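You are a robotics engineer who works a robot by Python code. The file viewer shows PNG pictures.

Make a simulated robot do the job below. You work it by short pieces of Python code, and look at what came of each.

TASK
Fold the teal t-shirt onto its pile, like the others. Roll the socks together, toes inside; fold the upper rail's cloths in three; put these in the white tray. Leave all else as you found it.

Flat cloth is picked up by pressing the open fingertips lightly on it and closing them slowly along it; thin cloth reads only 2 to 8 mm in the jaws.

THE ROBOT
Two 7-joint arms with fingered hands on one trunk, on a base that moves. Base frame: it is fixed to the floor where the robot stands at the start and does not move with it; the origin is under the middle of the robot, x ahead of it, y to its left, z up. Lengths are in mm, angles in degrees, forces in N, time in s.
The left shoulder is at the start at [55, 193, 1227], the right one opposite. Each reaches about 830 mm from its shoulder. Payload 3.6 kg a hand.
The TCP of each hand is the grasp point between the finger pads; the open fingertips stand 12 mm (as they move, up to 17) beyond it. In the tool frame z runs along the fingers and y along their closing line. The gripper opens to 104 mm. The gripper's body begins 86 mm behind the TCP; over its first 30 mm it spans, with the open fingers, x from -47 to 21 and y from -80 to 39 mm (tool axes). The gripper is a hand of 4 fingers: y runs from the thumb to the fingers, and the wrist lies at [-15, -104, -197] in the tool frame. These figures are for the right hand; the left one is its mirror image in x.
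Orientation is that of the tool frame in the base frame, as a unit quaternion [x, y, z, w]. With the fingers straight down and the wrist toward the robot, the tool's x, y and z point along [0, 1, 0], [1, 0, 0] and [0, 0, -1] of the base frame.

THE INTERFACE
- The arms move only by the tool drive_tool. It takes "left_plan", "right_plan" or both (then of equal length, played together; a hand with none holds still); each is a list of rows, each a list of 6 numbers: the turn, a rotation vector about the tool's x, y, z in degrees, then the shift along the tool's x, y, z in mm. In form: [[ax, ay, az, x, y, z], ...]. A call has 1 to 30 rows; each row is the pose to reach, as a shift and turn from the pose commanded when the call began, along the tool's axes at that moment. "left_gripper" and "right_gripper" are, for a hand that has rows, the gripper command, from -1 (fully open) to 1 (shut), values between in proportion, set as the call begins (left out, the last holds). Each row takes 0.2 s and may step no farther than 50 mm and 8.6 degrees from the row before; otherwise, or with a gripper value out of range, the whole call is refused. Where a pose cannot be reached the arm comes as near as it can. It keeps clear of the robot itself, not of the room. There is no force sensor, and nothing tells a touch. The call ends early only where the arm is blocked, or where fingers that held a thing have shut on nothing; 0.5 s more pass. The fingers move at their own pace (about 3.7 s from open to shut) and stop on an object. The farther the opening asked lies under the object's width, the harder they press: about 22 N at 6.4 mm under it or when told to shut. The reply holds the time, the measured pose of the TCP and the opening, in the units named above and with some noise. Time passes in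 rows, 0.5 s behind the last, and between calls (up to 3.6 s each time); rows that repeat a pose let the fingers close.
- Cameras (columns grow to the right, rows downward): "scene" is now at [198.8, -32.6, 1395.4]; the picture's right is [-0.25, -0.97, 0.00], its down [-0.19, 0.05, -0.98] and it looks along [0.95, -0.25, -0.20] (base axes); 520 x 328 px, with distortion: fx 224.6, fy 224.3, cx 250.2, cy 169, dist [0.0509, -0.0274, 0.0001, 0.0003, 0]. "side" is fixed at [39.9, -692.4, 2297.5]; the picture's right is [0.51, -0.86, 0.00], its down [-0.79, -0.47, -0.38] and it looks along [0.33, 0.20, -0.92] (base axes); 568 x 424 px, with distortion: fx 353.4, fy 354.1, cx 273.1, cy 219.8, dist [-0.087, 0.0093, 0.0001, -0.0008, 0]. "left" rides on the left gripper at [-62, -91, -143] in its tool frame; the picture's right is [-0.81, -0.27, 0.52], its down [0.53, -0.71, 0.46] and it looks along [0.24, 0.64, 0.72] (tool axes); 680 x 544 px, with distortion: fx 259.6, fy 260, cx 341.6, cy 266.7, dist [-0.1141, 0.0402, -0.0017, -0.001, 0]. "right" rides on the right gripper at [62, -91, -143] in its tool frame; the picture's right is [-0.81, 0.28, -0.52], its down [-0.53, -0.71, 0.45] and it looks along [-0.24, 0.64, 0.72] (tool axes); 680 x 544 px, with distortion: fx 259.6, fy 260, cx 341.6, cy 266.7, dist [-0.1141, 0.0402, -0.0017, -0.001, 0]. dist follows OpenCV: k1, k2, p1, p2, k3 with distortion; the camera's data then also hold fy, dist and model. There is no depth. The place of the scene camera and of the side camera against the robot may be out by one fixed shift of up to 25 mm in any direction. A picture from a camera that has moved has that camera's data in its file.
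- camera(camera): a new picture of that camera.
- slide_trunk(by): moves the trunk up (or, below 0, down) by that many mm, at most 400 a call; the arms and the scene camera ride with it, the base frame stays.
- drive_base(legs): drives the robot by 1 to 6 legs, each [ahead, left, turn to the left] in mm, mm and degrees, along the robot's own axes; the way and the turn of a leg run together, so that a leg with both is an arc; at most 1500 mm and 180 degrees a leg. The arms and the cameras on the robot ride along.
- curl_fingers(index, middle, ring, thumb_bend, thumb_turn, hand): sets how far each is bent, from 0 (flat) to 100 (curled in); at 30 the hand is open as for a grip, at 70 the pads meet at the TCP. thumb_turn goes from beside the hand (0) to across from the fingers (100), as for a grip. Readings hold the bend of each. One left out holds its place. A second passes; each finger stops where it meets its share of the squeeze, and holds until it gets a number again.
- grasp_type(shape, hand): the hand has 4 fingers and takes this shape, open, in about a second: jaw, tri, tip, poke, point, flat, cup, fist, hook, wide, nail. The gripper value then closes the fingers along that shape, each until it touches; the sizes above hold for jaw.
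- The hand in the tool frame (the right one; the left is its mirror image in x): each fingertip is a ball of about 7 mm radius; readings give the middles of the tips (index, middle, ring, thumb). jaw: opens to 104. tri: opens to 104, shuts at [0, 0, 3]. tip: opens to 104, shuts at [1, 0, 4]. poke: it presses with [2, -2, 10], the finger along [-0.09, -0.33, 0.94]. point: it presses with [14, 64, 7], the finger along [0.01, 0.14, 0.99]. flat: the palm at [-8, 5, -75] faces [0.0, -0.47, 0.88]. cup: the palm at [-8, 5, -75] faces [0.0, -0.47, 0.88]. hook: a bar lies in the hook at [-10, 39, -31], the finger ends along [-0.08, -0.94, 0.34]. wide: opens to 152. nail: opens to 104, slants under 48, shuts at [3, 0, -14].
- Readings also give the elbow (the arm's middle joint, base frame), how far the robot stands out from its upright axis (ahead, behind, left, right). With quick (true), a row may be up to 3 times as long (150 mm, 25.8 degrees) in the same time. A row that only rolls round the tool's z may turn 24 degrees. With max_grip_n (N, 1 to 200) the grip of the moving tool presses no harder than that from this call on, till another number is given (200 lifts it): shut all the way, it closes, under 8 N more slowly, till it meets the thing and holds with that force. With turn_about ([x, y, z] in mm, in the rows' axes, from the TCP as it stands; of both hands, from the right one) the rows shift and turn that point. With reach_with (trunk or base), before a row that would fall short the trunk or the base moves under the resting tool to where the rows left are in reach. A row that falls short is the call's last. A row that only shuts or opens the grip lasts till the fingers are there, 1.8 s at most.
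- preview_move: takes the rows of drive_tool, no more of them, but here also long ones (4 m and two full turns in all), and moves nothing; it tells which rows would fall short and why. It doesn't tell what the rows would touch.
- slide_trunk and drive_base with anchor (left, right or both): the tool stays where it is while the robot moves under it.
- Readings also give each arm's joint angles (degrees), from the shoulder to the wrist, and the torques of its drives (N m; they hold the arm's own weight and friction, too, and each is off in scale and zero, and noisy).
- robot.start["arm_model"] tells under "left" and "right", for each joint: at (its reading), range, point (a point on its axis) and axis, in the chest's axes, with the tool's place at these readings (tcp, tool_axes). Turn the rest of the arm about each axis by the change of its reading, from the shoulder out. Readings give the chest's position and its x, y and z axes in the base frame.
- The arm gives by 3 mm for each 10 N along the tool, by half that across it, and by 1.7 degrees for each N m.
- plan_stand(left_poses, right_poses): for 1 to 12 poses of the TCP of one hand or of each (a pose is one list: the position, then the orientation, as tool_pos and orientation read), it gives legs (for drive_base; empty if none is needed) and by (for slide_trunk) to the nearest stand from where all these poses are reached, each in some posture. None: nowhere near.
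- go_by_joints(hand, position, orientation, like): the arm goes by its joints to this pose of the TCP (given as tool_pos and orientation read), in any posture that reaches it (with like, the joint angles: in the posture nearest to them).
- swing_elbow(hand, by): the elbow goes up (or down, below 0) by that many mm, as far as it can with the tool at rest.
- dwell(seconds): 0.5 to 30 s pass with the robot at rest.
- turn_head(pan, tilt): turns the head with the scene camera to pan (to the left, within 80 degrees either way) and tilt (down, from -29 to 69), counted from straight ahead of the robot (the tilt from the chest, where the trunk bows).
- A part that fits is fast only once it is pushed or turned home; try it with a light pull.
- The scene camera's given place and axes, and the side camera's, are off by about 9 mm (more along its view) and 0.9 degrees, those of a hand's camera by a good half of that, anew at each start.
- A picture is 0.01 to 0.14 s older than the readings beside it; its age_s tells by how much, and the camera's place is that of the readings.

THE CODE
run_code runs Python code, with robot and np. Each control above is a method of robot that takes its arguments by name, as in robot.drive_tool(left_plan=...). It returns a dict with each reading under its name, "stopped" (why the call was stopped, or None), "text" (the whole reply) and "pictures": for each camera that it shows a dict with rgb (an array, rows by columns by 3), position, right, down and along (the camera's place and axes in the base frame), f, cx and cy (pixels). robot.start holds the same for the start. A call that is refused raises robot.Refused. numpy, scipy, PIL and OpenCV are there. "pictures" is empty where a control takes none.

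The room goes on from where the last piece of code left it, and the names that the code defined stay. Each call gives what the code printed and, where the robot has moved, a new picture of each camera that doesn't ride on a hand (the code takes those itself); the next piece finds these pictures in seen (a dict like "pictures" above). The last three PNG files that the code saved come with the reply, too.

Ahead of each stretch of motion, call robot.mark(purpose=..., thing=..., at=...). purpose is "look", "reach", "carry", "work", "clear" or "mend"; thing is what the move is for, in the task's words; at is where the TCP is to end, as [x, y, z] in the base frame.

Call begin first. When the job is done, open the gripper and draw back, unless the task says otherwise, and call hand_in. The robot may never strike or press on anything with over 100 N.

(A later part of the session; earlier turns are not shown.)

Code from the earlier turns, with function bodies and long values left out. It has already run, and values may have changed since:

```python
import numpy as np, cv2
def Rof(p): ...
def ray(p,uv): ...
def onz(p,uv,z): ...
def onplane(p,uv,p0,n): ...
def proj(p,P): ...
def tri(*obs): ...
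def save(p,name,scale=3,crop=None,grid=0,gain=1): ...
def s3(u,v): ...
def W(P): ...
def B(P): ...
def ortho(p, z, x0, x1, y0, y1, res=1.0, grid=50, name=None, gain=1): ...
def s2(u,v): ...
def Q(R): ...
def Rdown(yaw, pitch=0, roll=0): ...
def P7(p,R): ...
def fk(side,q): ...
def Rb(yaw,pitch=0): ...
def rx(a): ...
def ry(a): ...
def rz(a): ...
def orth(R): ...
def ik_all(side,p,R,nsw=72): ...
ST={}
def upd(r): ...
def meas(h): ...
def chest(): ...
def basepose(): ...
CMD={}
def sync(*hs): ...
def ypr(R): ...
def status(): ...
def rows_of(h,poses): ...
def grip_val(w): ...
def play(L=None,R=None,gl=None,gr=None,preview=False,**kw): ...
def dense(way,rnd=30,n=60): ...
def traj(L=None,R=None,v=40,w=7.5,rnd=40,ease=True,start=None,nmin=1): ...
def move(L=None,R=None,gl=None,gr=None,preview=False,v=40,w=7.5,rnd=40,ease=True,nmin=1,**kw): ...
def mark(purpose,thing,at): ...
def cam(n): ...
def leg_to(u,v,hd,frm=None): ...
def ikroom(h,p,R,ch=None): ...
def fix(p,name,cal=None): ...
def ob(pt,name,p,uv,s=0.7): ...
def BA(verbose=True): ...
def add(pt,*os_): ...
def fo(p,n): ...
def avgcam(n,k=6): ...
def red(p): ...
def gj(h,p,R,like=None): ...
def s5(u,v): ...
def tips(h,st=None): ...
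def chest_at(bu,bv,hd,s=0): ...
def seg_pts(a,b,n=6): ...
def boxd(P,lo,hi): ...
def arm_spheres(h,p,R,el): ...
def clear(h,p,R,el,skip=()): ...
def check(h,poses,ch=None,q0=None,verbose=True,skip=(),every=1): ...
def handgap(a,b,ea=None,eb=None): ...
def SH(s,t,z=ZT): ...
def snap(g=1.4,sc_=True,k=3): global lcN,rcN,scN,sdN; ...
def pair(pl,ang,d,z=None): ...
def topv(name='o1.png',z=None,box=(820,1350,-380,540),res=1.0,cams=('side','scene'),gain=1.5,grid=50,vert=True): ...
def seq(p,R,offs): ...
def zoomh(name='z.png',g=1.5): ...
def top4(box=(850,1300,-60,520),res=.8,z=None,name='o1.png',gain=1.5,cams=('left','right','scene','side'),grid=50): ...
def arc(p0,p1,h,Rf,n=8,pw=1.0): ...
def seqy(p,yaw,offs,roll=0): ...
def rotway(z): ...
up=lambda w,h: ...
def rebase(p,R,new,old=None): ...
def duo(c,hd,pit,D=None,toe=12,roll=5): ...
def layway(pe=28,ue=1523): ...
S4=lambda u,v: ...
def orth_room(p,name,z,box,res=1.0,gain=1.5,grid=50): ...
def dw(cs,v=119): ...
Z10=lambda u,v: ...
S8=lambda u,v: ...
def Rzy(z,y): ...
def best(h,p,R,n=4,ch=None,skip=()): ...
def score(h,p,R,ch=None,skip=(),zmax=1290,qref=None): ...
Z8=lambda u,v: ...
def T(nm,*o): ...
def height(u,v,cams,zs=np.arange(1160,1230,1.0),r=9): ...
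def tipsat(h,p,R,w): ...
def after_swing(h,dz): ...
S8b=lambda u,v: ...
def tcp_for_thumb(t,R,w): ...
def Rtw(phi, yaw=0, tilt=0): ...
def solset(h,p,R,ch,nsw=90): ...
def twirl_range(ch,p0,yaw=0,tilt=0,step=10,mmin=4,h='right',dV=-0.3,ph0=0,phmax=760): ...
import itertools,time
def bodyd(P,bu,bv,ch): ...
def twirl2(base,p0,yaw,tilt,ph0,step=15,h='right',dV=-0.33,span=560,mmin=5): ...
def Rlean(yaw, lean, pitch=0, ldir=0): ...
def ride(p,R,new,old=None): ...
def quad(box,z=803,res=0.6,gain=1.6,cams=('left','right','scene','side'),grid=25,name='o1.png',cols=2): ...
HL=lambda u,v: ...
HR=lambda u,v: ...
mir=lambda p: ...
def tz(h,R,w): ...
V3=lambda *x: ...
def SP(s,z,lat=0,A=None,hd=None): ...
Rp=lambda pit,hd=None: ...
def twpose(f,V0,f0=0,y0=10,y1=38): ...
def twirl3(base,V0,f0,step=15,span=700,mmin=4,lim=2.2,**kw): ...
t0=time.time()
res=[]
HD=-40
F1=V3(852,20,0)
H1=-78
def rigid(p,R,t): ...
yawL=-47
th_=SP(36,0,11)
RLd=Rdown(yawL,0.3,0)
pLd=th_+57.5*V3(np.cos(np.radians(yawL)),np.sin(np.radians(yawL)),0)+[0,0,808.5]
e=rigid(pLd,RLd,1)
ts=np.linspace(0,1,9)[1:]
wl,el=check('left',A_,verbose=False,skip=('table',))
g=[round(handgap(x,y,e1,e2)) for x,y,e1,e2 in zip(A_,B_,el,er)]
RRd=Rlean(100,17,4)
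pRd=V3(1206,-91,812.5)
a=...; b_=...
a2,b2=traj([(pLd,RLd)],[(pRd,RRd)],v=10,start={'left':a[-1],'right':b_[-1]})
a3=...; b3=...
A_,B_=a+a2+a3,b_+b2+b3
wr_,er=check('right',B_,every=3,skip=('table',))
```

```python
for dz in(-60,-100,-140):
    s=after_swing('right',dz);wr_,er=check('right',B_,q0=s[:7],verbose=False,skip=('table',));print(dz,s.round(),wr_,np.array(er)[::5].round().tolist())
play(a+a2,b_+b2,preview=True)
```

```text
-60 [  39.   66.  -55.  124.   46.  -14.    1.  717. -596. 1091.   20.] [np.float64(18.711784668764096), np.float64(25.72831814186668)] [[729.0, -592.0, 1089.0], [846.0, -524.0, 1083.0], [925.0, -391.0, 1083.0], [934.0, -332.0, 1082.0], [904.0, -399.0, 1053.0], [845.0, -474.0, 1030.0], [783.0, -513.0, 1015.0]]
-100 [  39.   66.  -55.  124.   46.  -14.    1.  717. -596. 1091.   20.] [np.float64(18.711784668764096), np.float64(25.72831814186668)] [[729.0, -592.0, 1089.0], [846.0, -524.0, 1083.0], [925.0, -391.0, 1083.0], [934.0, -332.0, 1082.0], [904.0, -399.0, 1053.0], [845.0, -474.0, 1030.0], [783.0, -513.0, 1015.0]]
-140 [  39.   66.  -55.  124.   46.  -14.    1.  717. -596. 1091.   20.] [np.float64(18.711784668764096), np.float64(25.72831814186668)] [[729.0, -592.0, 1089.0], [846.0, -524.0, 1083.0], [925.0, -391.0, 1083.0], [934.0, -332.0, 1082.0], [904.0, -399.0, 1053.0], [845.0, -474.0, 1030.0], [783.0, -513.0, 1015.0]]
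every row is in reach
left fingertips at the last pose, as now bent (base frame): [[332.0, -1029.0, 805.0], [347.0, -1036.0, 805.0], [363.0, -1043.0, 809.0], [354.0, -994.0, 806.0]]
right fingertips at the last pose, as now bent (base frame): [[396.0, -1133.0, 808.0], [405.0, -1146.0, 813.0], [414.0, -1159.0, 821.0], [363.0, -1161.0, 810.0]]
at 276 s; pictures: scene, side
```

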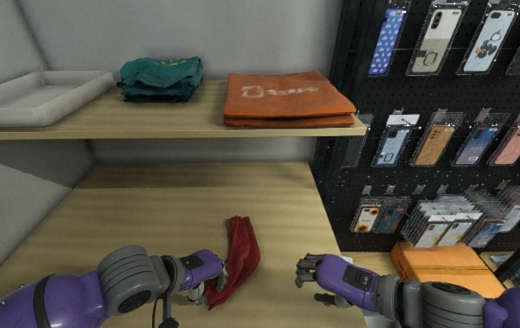

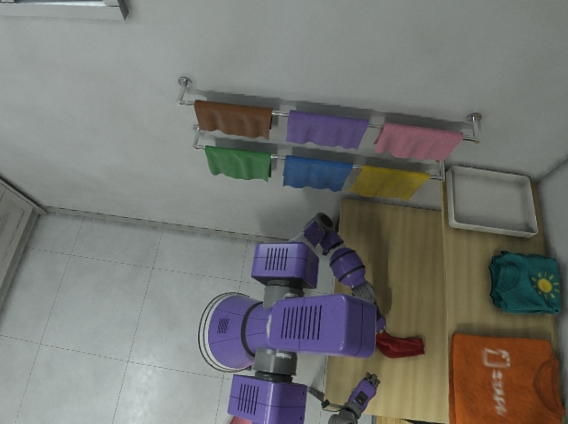

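```python
mark('reach','socks',pLd)
upd(robot.swing_elbow(hand='right',by=-50));print(W(ST['right_elbow']),ST['right_joint angles'])
play(a,b_,gl=grip_val(100))
print(ST['left_gripper_width'],W(ST['right_elbow']))
play(a2,b2)
status()
mark('carry','socks',a3[-1][0])
play(a3[:4],b3[:4])
snap()
```

```text
[ 708.3 -592.2 1081. ] [34.2, 64.6, -48.1, 124.1, 50.9, -15.9, -5.5]
99.2 [ 936.2 -342.8 1088. ]
t 282.2 stopped: None base [ 598.9 -127.     0.4] chest [ 635.7 -127.7 1235.1] pitch 22.4 trunk [-456.0, 80.0] out [640.0, 260.0, 430.0, 280.0]
  left [1068.4  -73.   812.3] [-46.9   0.6   0.3] w 100.2 elbow [ 809.   226.3 1008. ] q [54.3, 35.1, -54.5, 103.3, 42.4, -56.7, 5.0] cmd-meas [-0.5  1.8 -3.8]
  right [1206.5  -90.2  815.7] [100.6   1.2 -17. ] w 28.3 elbow [ 932.4 -326.1 1080. ] q [82.2, 6.4, -66.7, 39.5, 94.0, -55.0, -91.1] cmd-meas [-0.5 -0.8 -3.2]
at 283 s; pictures: scene, side, h.png, scene.png
```

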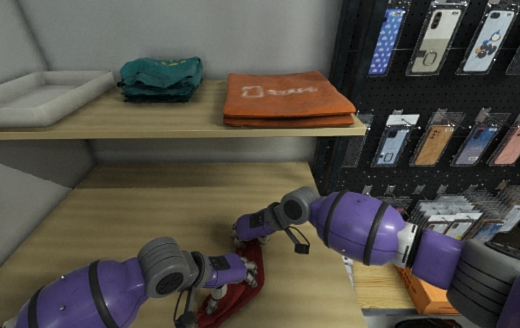

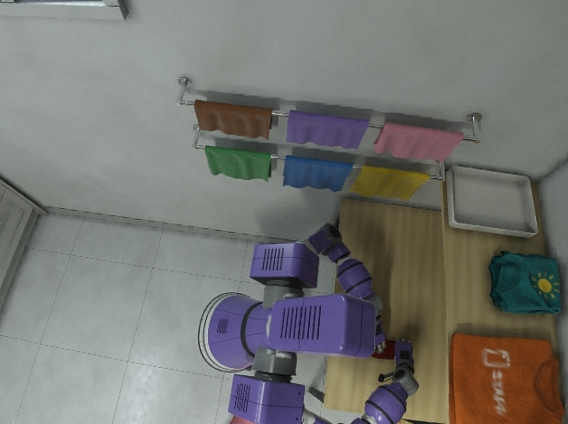

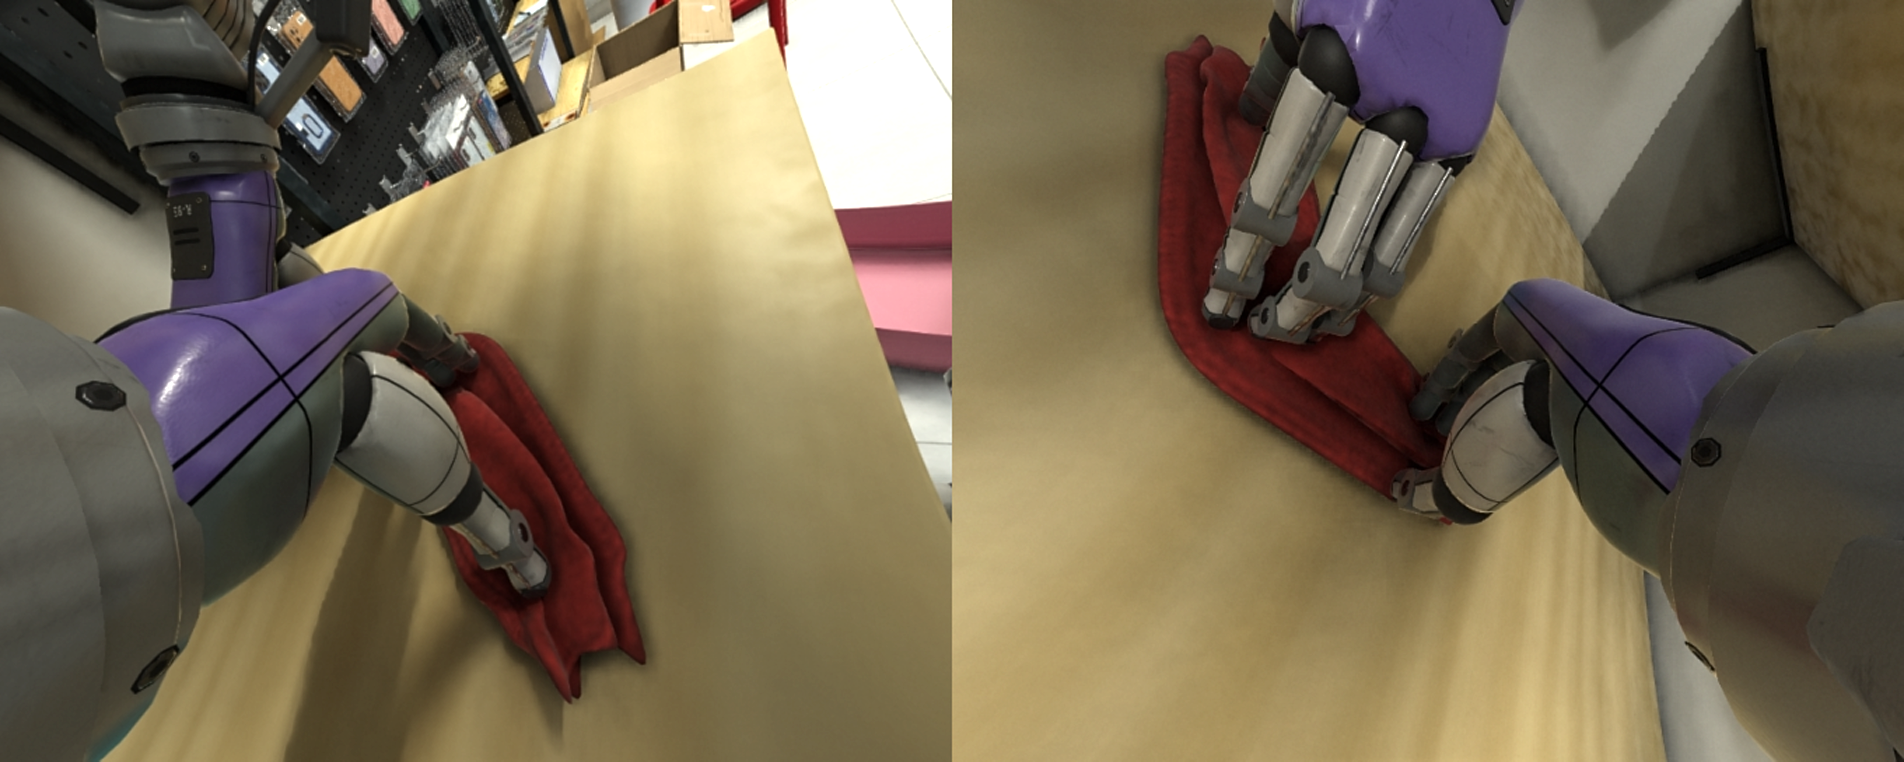

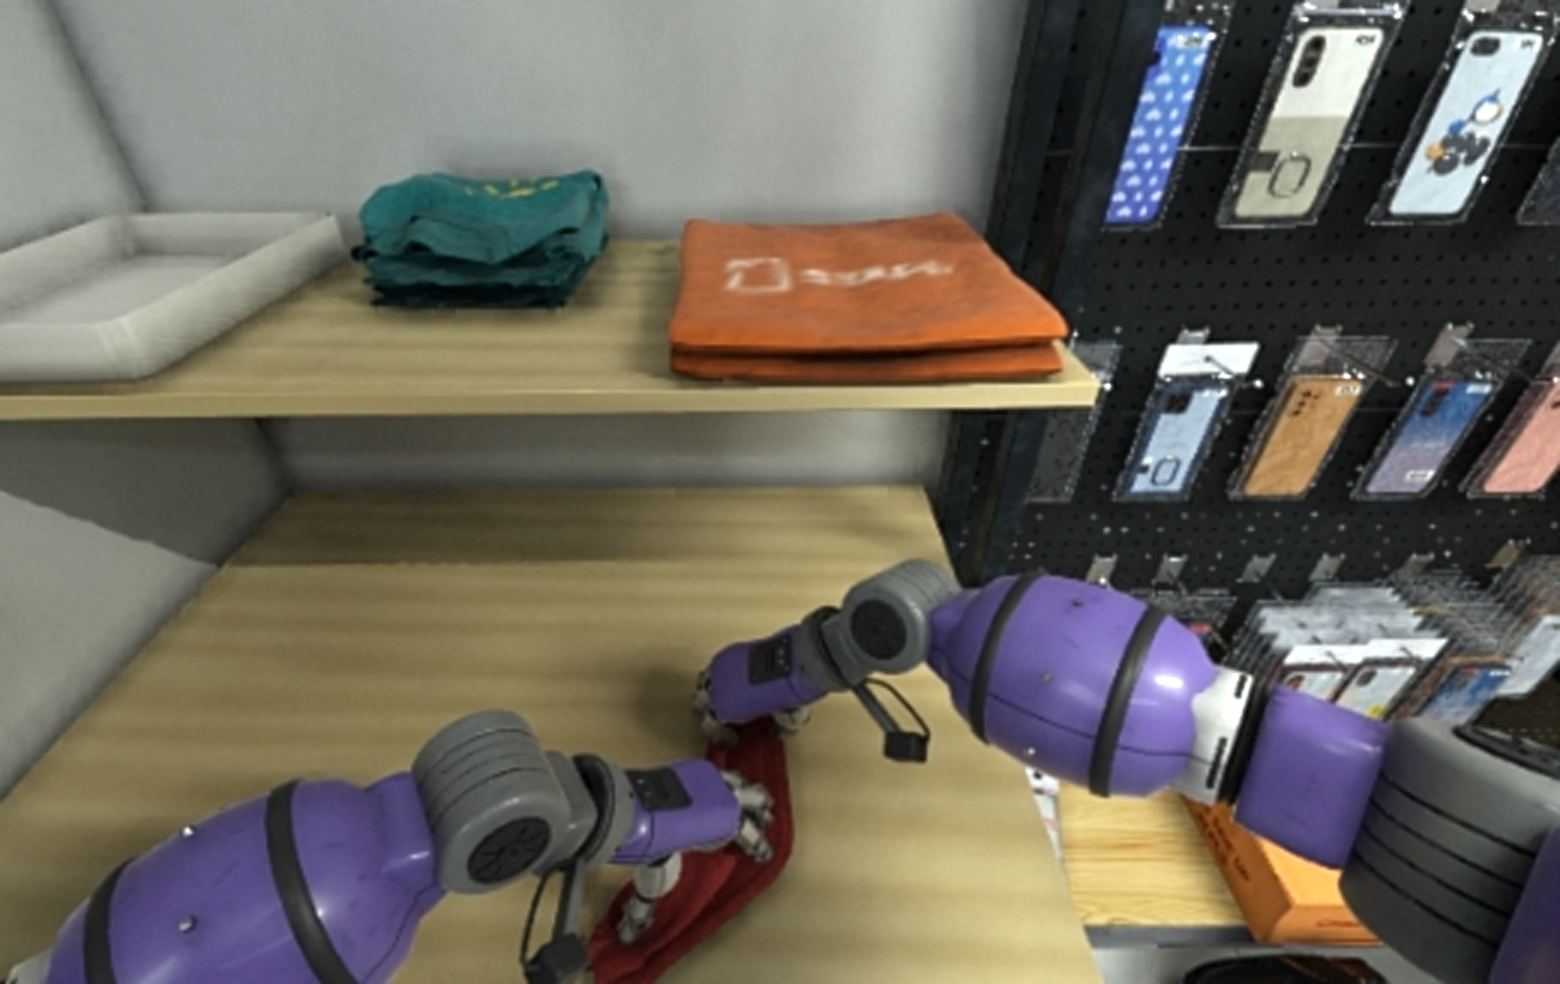

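```python
play(a3[4:],b3[4:])
upd(robot.turn_head(pan=0,tilt=58))
status();snap();quad((790,1070,-280,70),res=0.5,grid=25,z=800,cams=('left','right','scene'),cols=3)
```

```text
t 287.4 stopped: None base [ 598.9 -127.     0.4] chest [ 635.9 -127.6 1235.2] pitch 22.4 trunk [-456.0, 80.0] out [420.0, 260.0, 490.0, 460.0]
  left [876.5 -72.7 812.3] [-84.6   0.7   0.3] w 97.7 elbow [ 752.1  292.4 1036. ] q [46.7, 51.3, -64.9, 127.8, 55.2, -53.0, -21.7] cmd-meas [-1.3  2.5 -3.8]
  right [ 972.8 -169.2  816.3] [ 63.1   1.3 -16.7] w 26.3 elbow [ 782.1 -516.9 1019. ] q [50.8, 44.1, -69.6, 125.6, 18.0, -57.0, 10.9] cmd-meas [-0.9 -1.6 -3.8]
at 287 s; pictures: scene, side, h.png, scene.png
```

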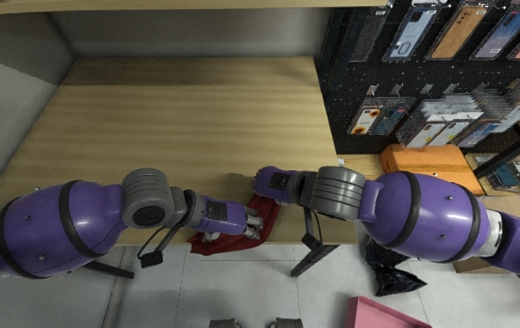

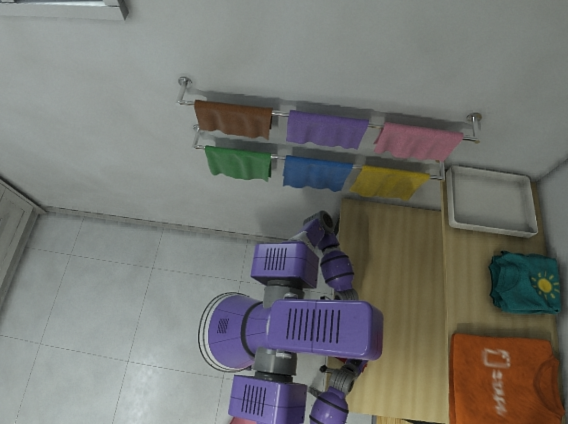

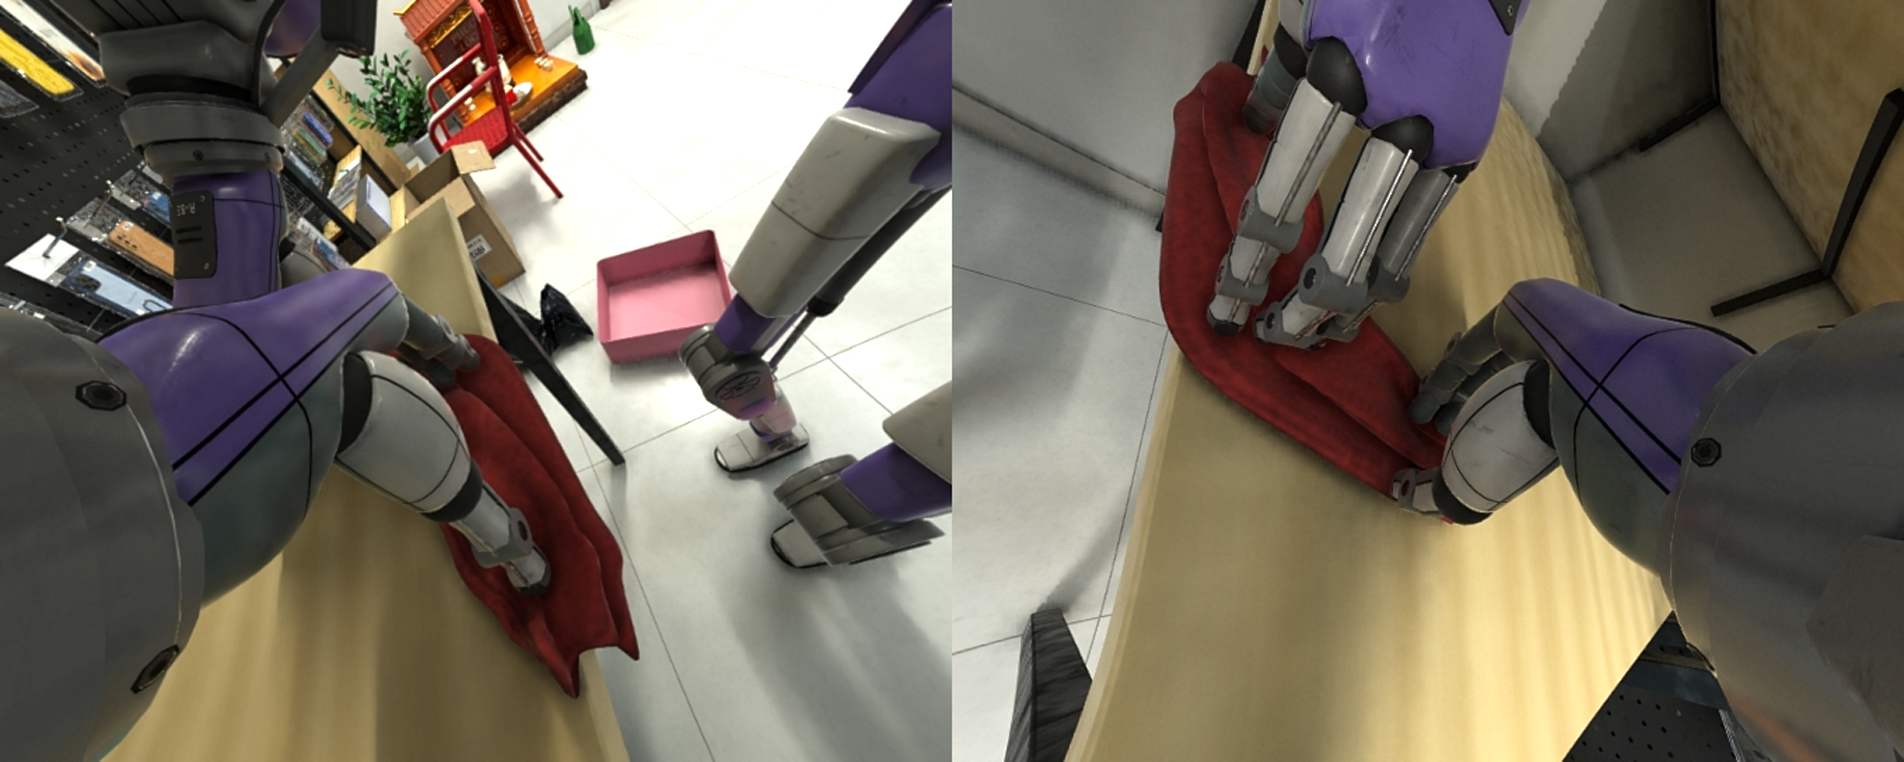

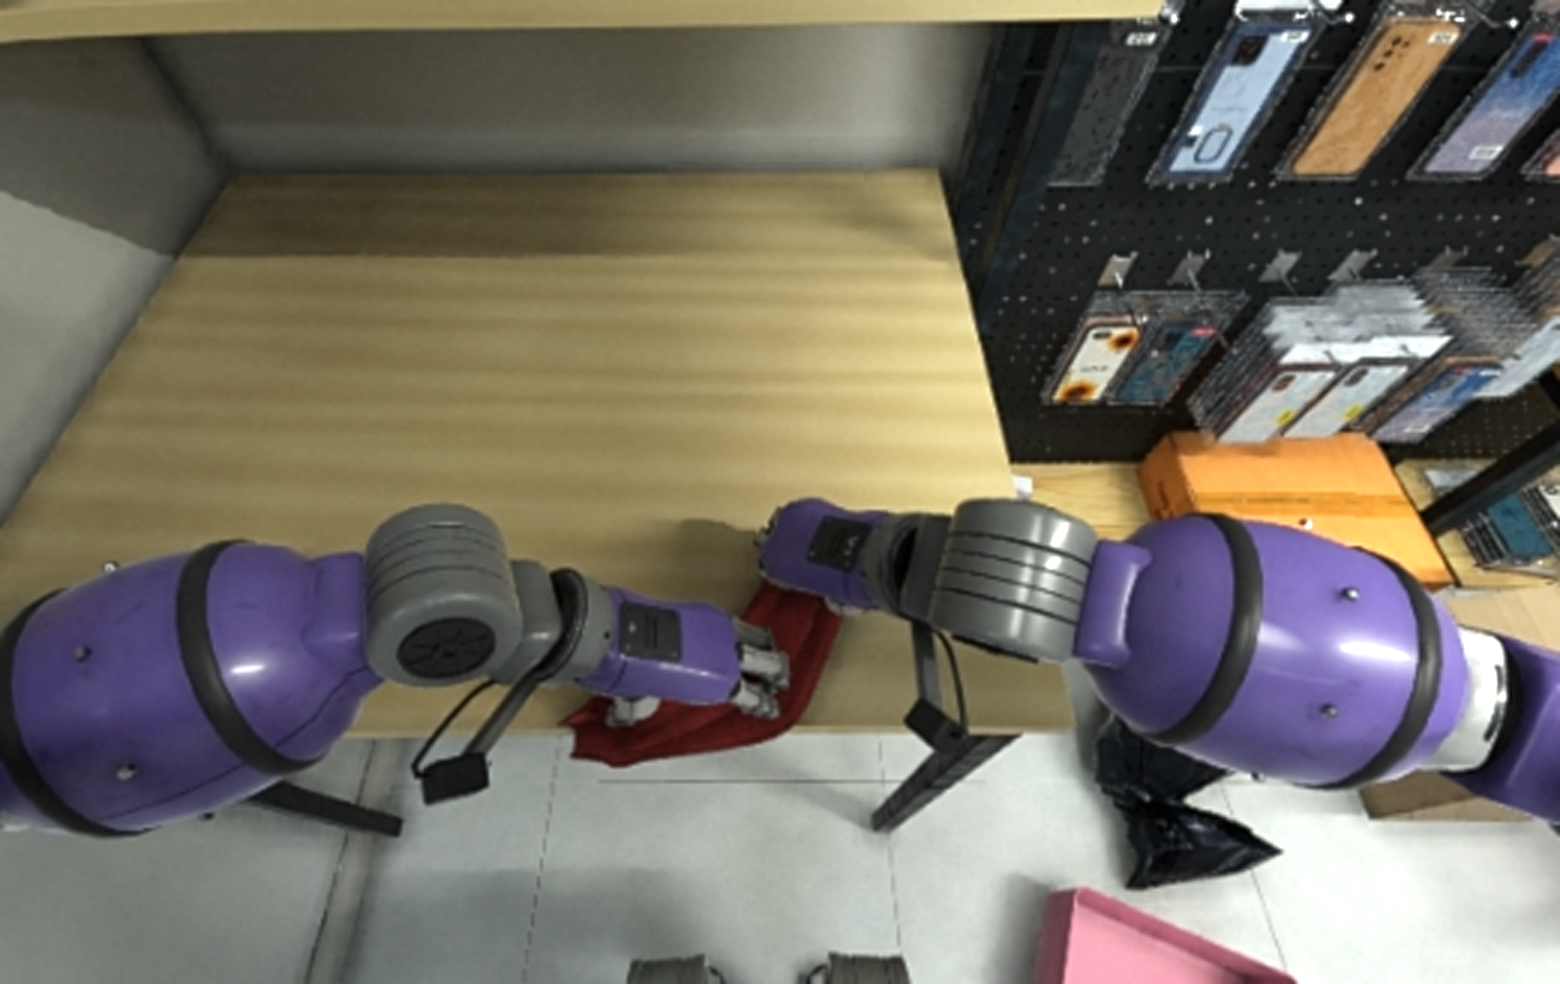

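```python
status()
for f in (0,90,180,270,360,480):
    p,R=twpose(f,30); print(f,p,R[:,2],R[:,1])
print(Rtw(0,0,0))
snap()
quad((780,1080,-280,100),z=803,res=0.6)
```

```text
t 287.4 stopped: None base [ 598.9 -127.     0.4] chest [ 635.9 -127.6 1235.2] pitch 22.4 trunk [-456.0, 80.0] out [420.0, 260.0, 490.0, 460.0]
  left [876.5 -72.7 812.3] [-84.6   0.7   0.3] w 97.7 elbow [ 752.1  292.4 1036. ] q [46.7, 51.3, -64.9, 127.8, 55.2, -53.0, -21.7] cmd-meas [-1.3  2.5 -3.8]
  right [ 972.8 -169.2  816.3] [ 63.1   1.3 -16.7] w 26.3 elbow [ 782.1 -516.9 1019. ] q [50.8, 44.1, -69.6, 125.6, 18.0, -57.0, 10.9] cmd-meas [-0.9 -1.6 -3.8]
0 [848.   5. 799.] [1.  0.2 0. ] [ 0.  0. -1.]
90 [848.  -20.9 819.3] [1.  0.2 0. ] [-0.2  1.  -0. ]
180 [848.  -46.8 825.3] [1.  0.2 0. ] [-0.  0.  1.]
270 [848.  -72.7 827.3] [ 1.   0.2 -0. ] [ 0.2 -1.   0. ]
360 [846.  -93.  829.3] [ 0.9  0.4 -0. ] [ 0. -0. -1.]
480 [ 842. -105.  832.] [ 0.8  0.6 -0. ] [-0.5  0.7  0.5]
[[ 0.  0.  1.]
 [-1.  0.  0.]
 [ 0. -1.  0.]]
at 287 s; pictures: h.png, scene.png, o1.png
```

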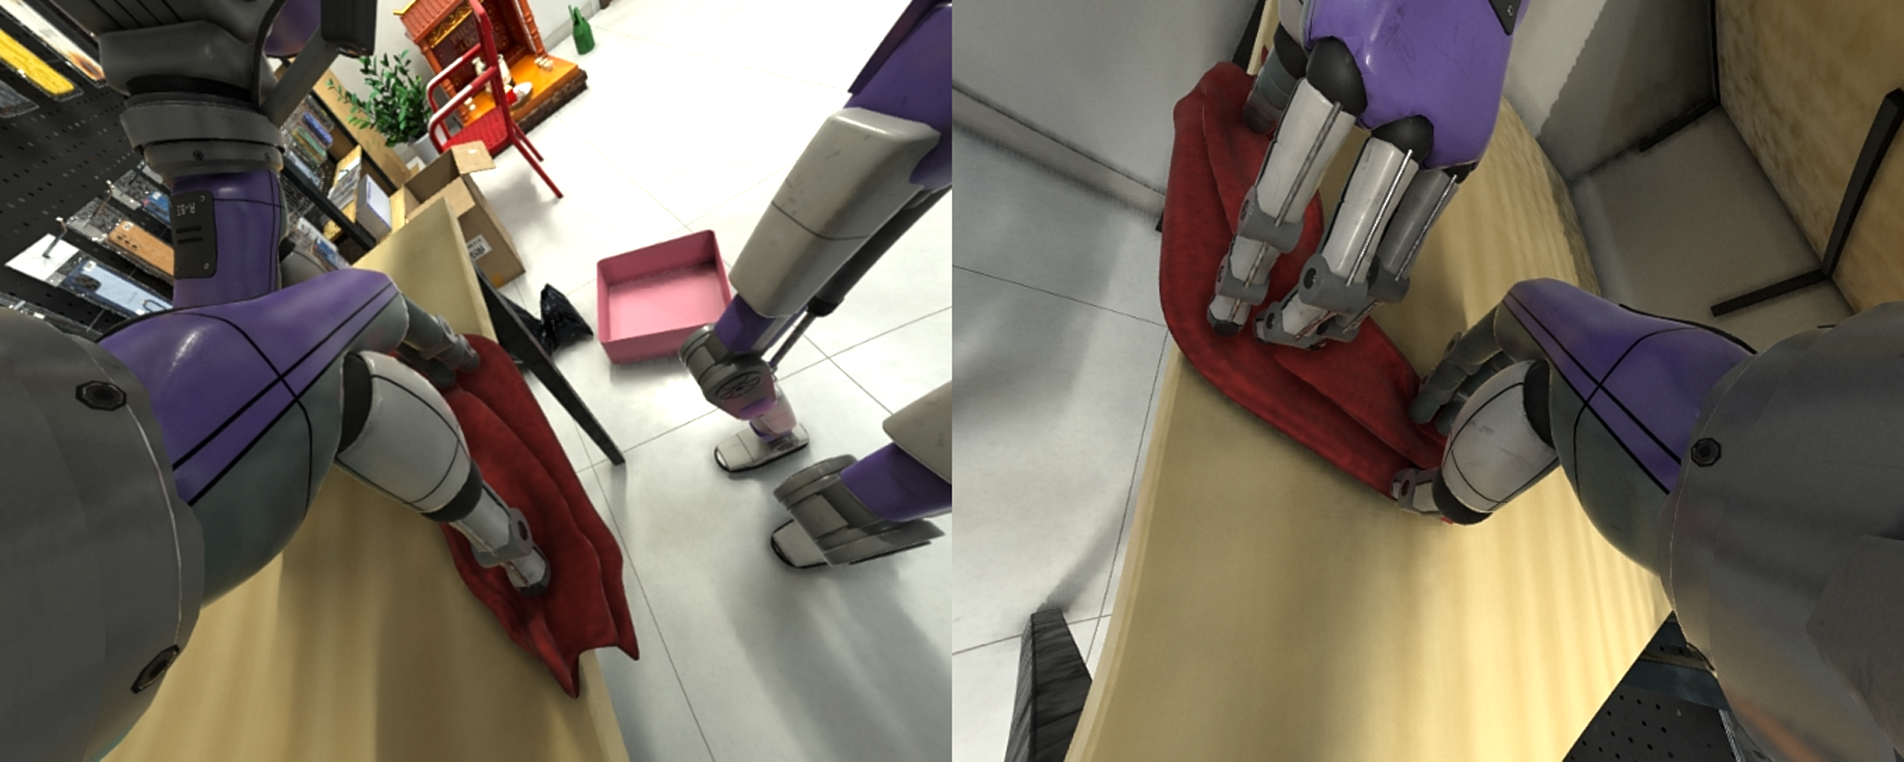

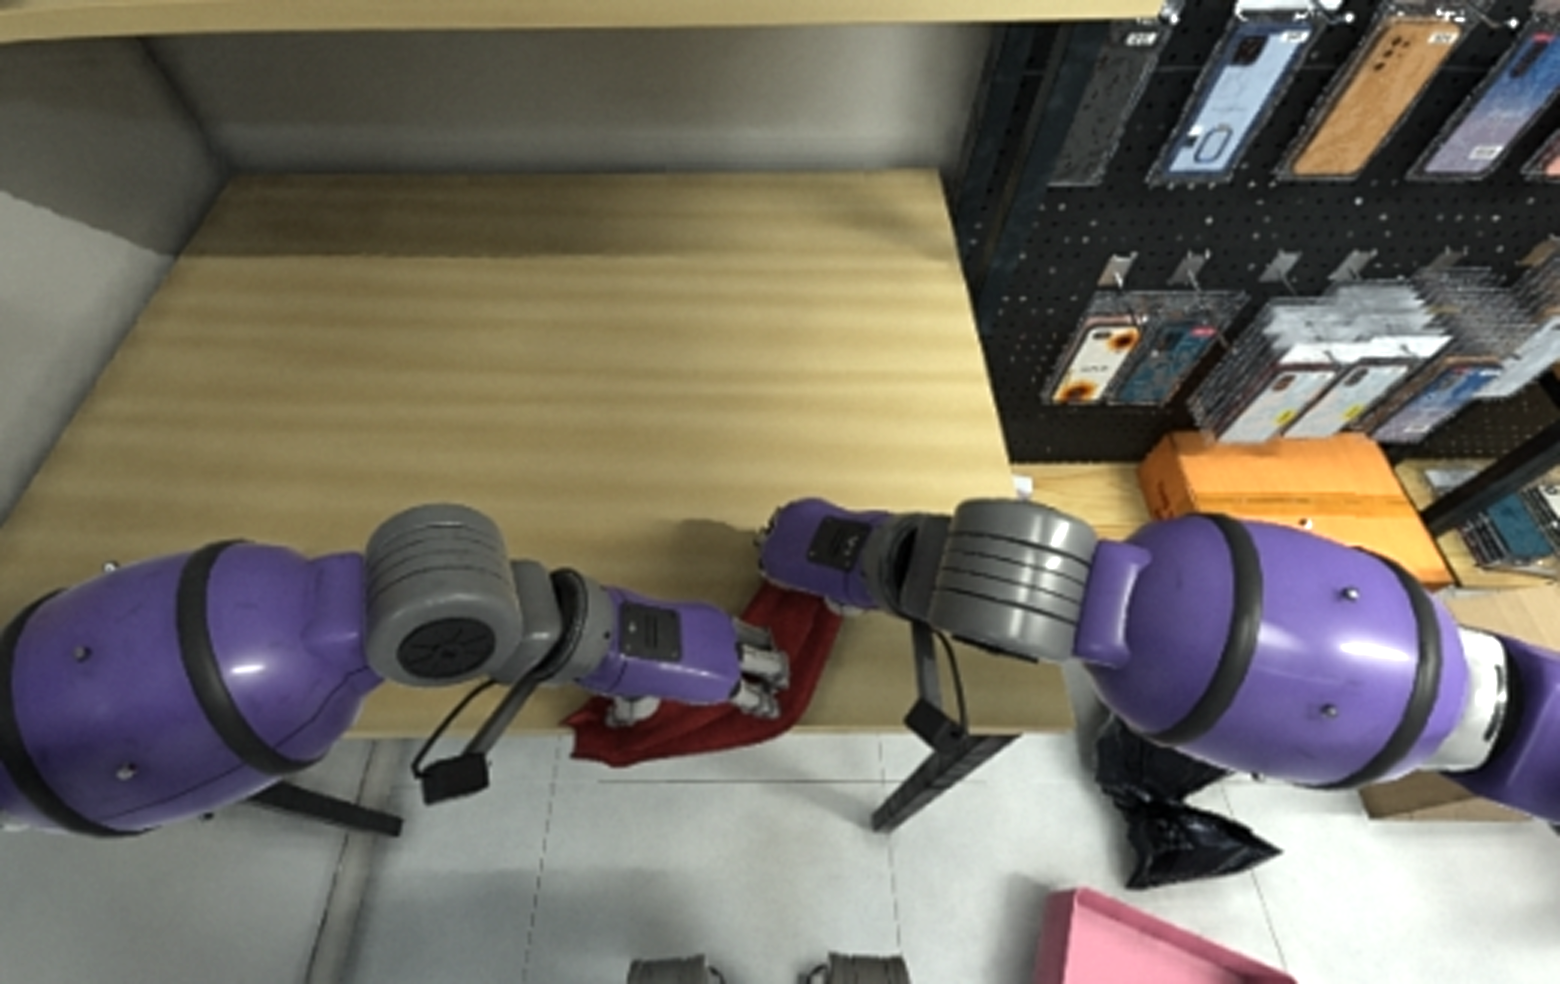

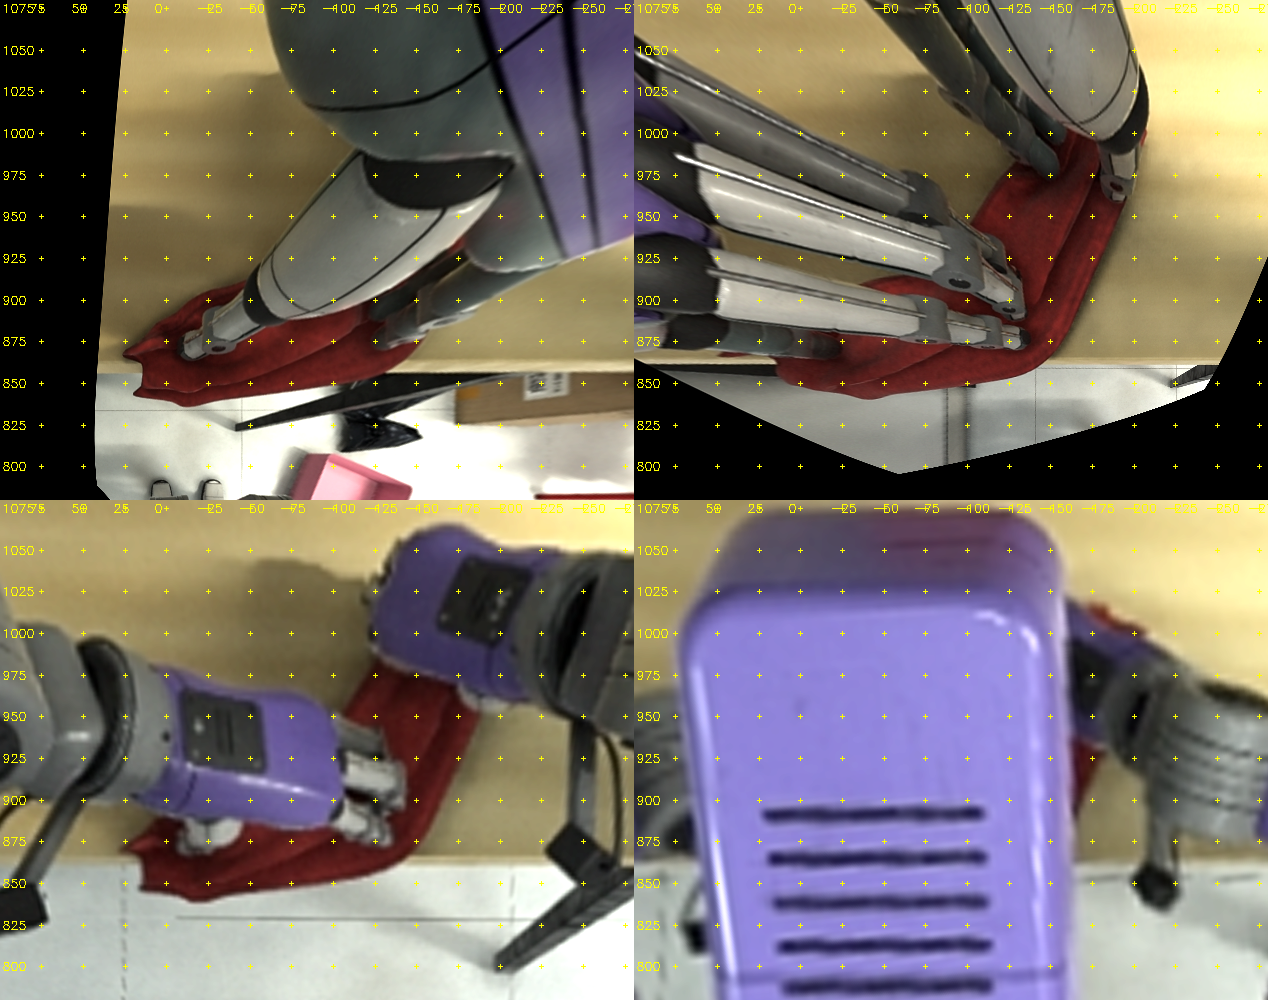

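```python
p=avgcam('left',8)
im=p['rgb'].astype(float)
save(np.clip(im*[2.0,2.0,2.0],0,255).astype(np.uint8),'z.png',scale=5,crop=(280,220,500,520),grid=20)
p2=avgcam('scene',8)
save(p2,'z2.png',scale=10,crop=(175,185,295,270),grid=10,gain=1.8)
```

```text
at 287 s; pictures: z.png, z2.png
```

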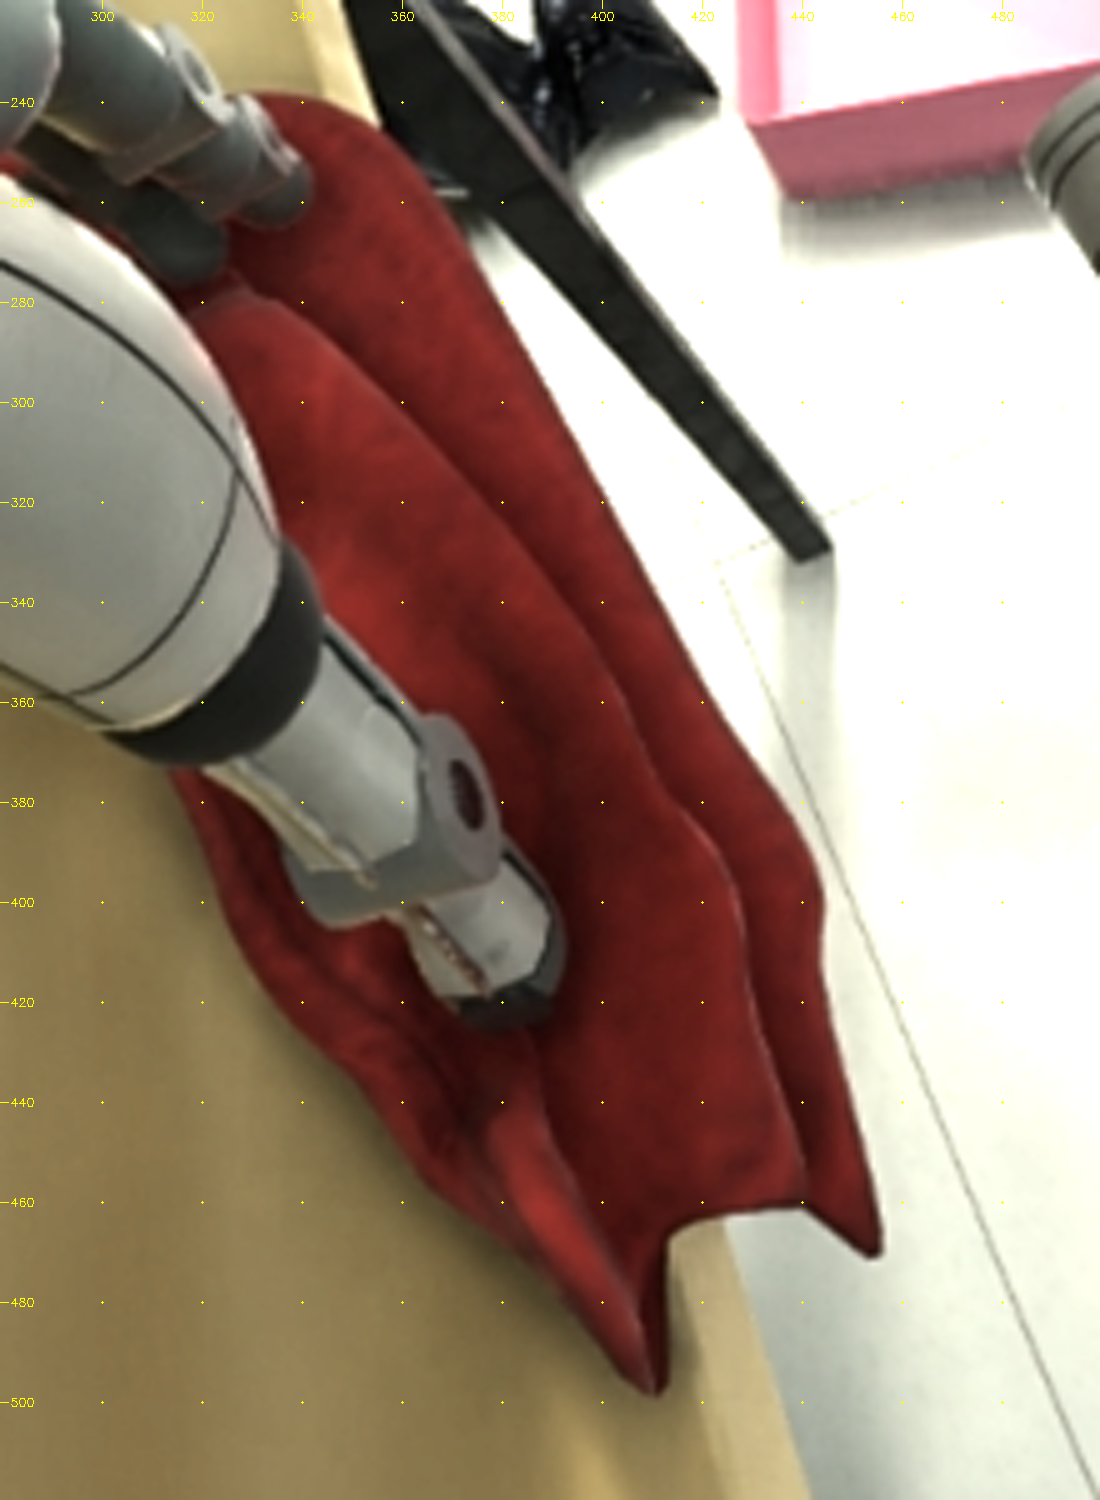

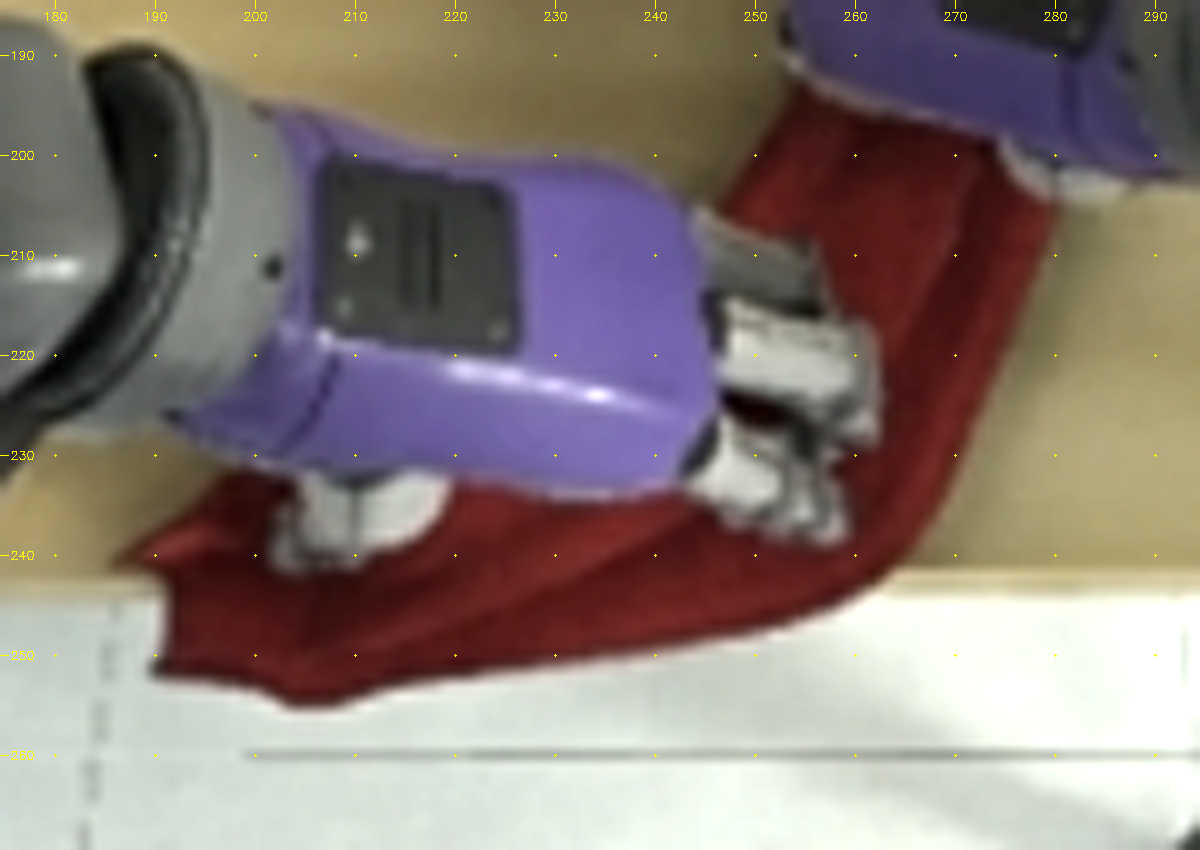

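```python
pl,Rl=CMD['left'];pr,Rr=CMD['right']
print(tipsat('left',pl,Rl,100))
Rl2=rz(np.radians(2.2))@Rl; pl2=pl+[-5,-1,0]
print(tipsat('left',pl2,Rl2,100))
Rl3=rz(np.radians(-2.2))@Rl
print(tipsat('left',pl2,Rl3,100))
```

```text
[array([ 874., -128.,  805.]), array([ 891., -126.,  805.]), array([ 907., -126.,  809.]), array([870., -12., 805.])]
[array([ 871., -129.,  805.]), array([ 888., -126.,  805.]), array([ 904., -125.,  809.]), array([863., -14., 805.])]
[array([ 867., -128.,  805.]), array([ 884., -128.,  805.]), array([ 900., -128.,  809.]), array([867., -13., 805.])]
at 287 s; pictures: none, as the robot has not moved
```

```python
mark('work','socks',pl2)
pr2=pr+[-3,0,0]
play([((pl+pl2)/2,rz(np.radians(1.1))@Rl),(pl2,Rl2),(pl2,Rl2)],[((pr+pr2)/2,Rr),(pr2,Rr),(pr2,Rr)])
mark('clear','socks',pl2+[0,0,70])
play([(pl2+[0,0,z],Rl2) for z in(4,10,22,45,70)],[(pr2+[0,0,z],Rr) for z in(4,10,22,45,70)])
status();snap()
quad((780,1080,-280,100),z=803,res=0.6)
```

```text
t 290.5 stopped: None base [ 598.9 -127.     0.4] chest [ 636.6 -127.6 1234.7] pitch 22.5 trunk [-456.0, 80.0] out [420.0, 260.0, 500.0, 470.0]
  left [870.1 -72.1 879.1] [-82.6   0.3   0. ] w 96.2 elbow [ 765.3  303.2 1056. ] q [51.9, 53.9, -61.4, 138.8, 57.6, -60.9, -11.1] cmd-meas [ 0.2  0.8 -0.6]
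  right [ 968.8 -171.6  883.1] [ 62.8   0.9 -16.6] w 27.6 elbow [ 802.8 -524.4 1040. ] q [57.5, 45.8, -67.1, 135.5, 25.8, -67.6, 12.6] cmd-meas [ 0.1  0.8 -0.6]
at 290 s; pictures: scene, side, h.png, scene.png, o1.png
```

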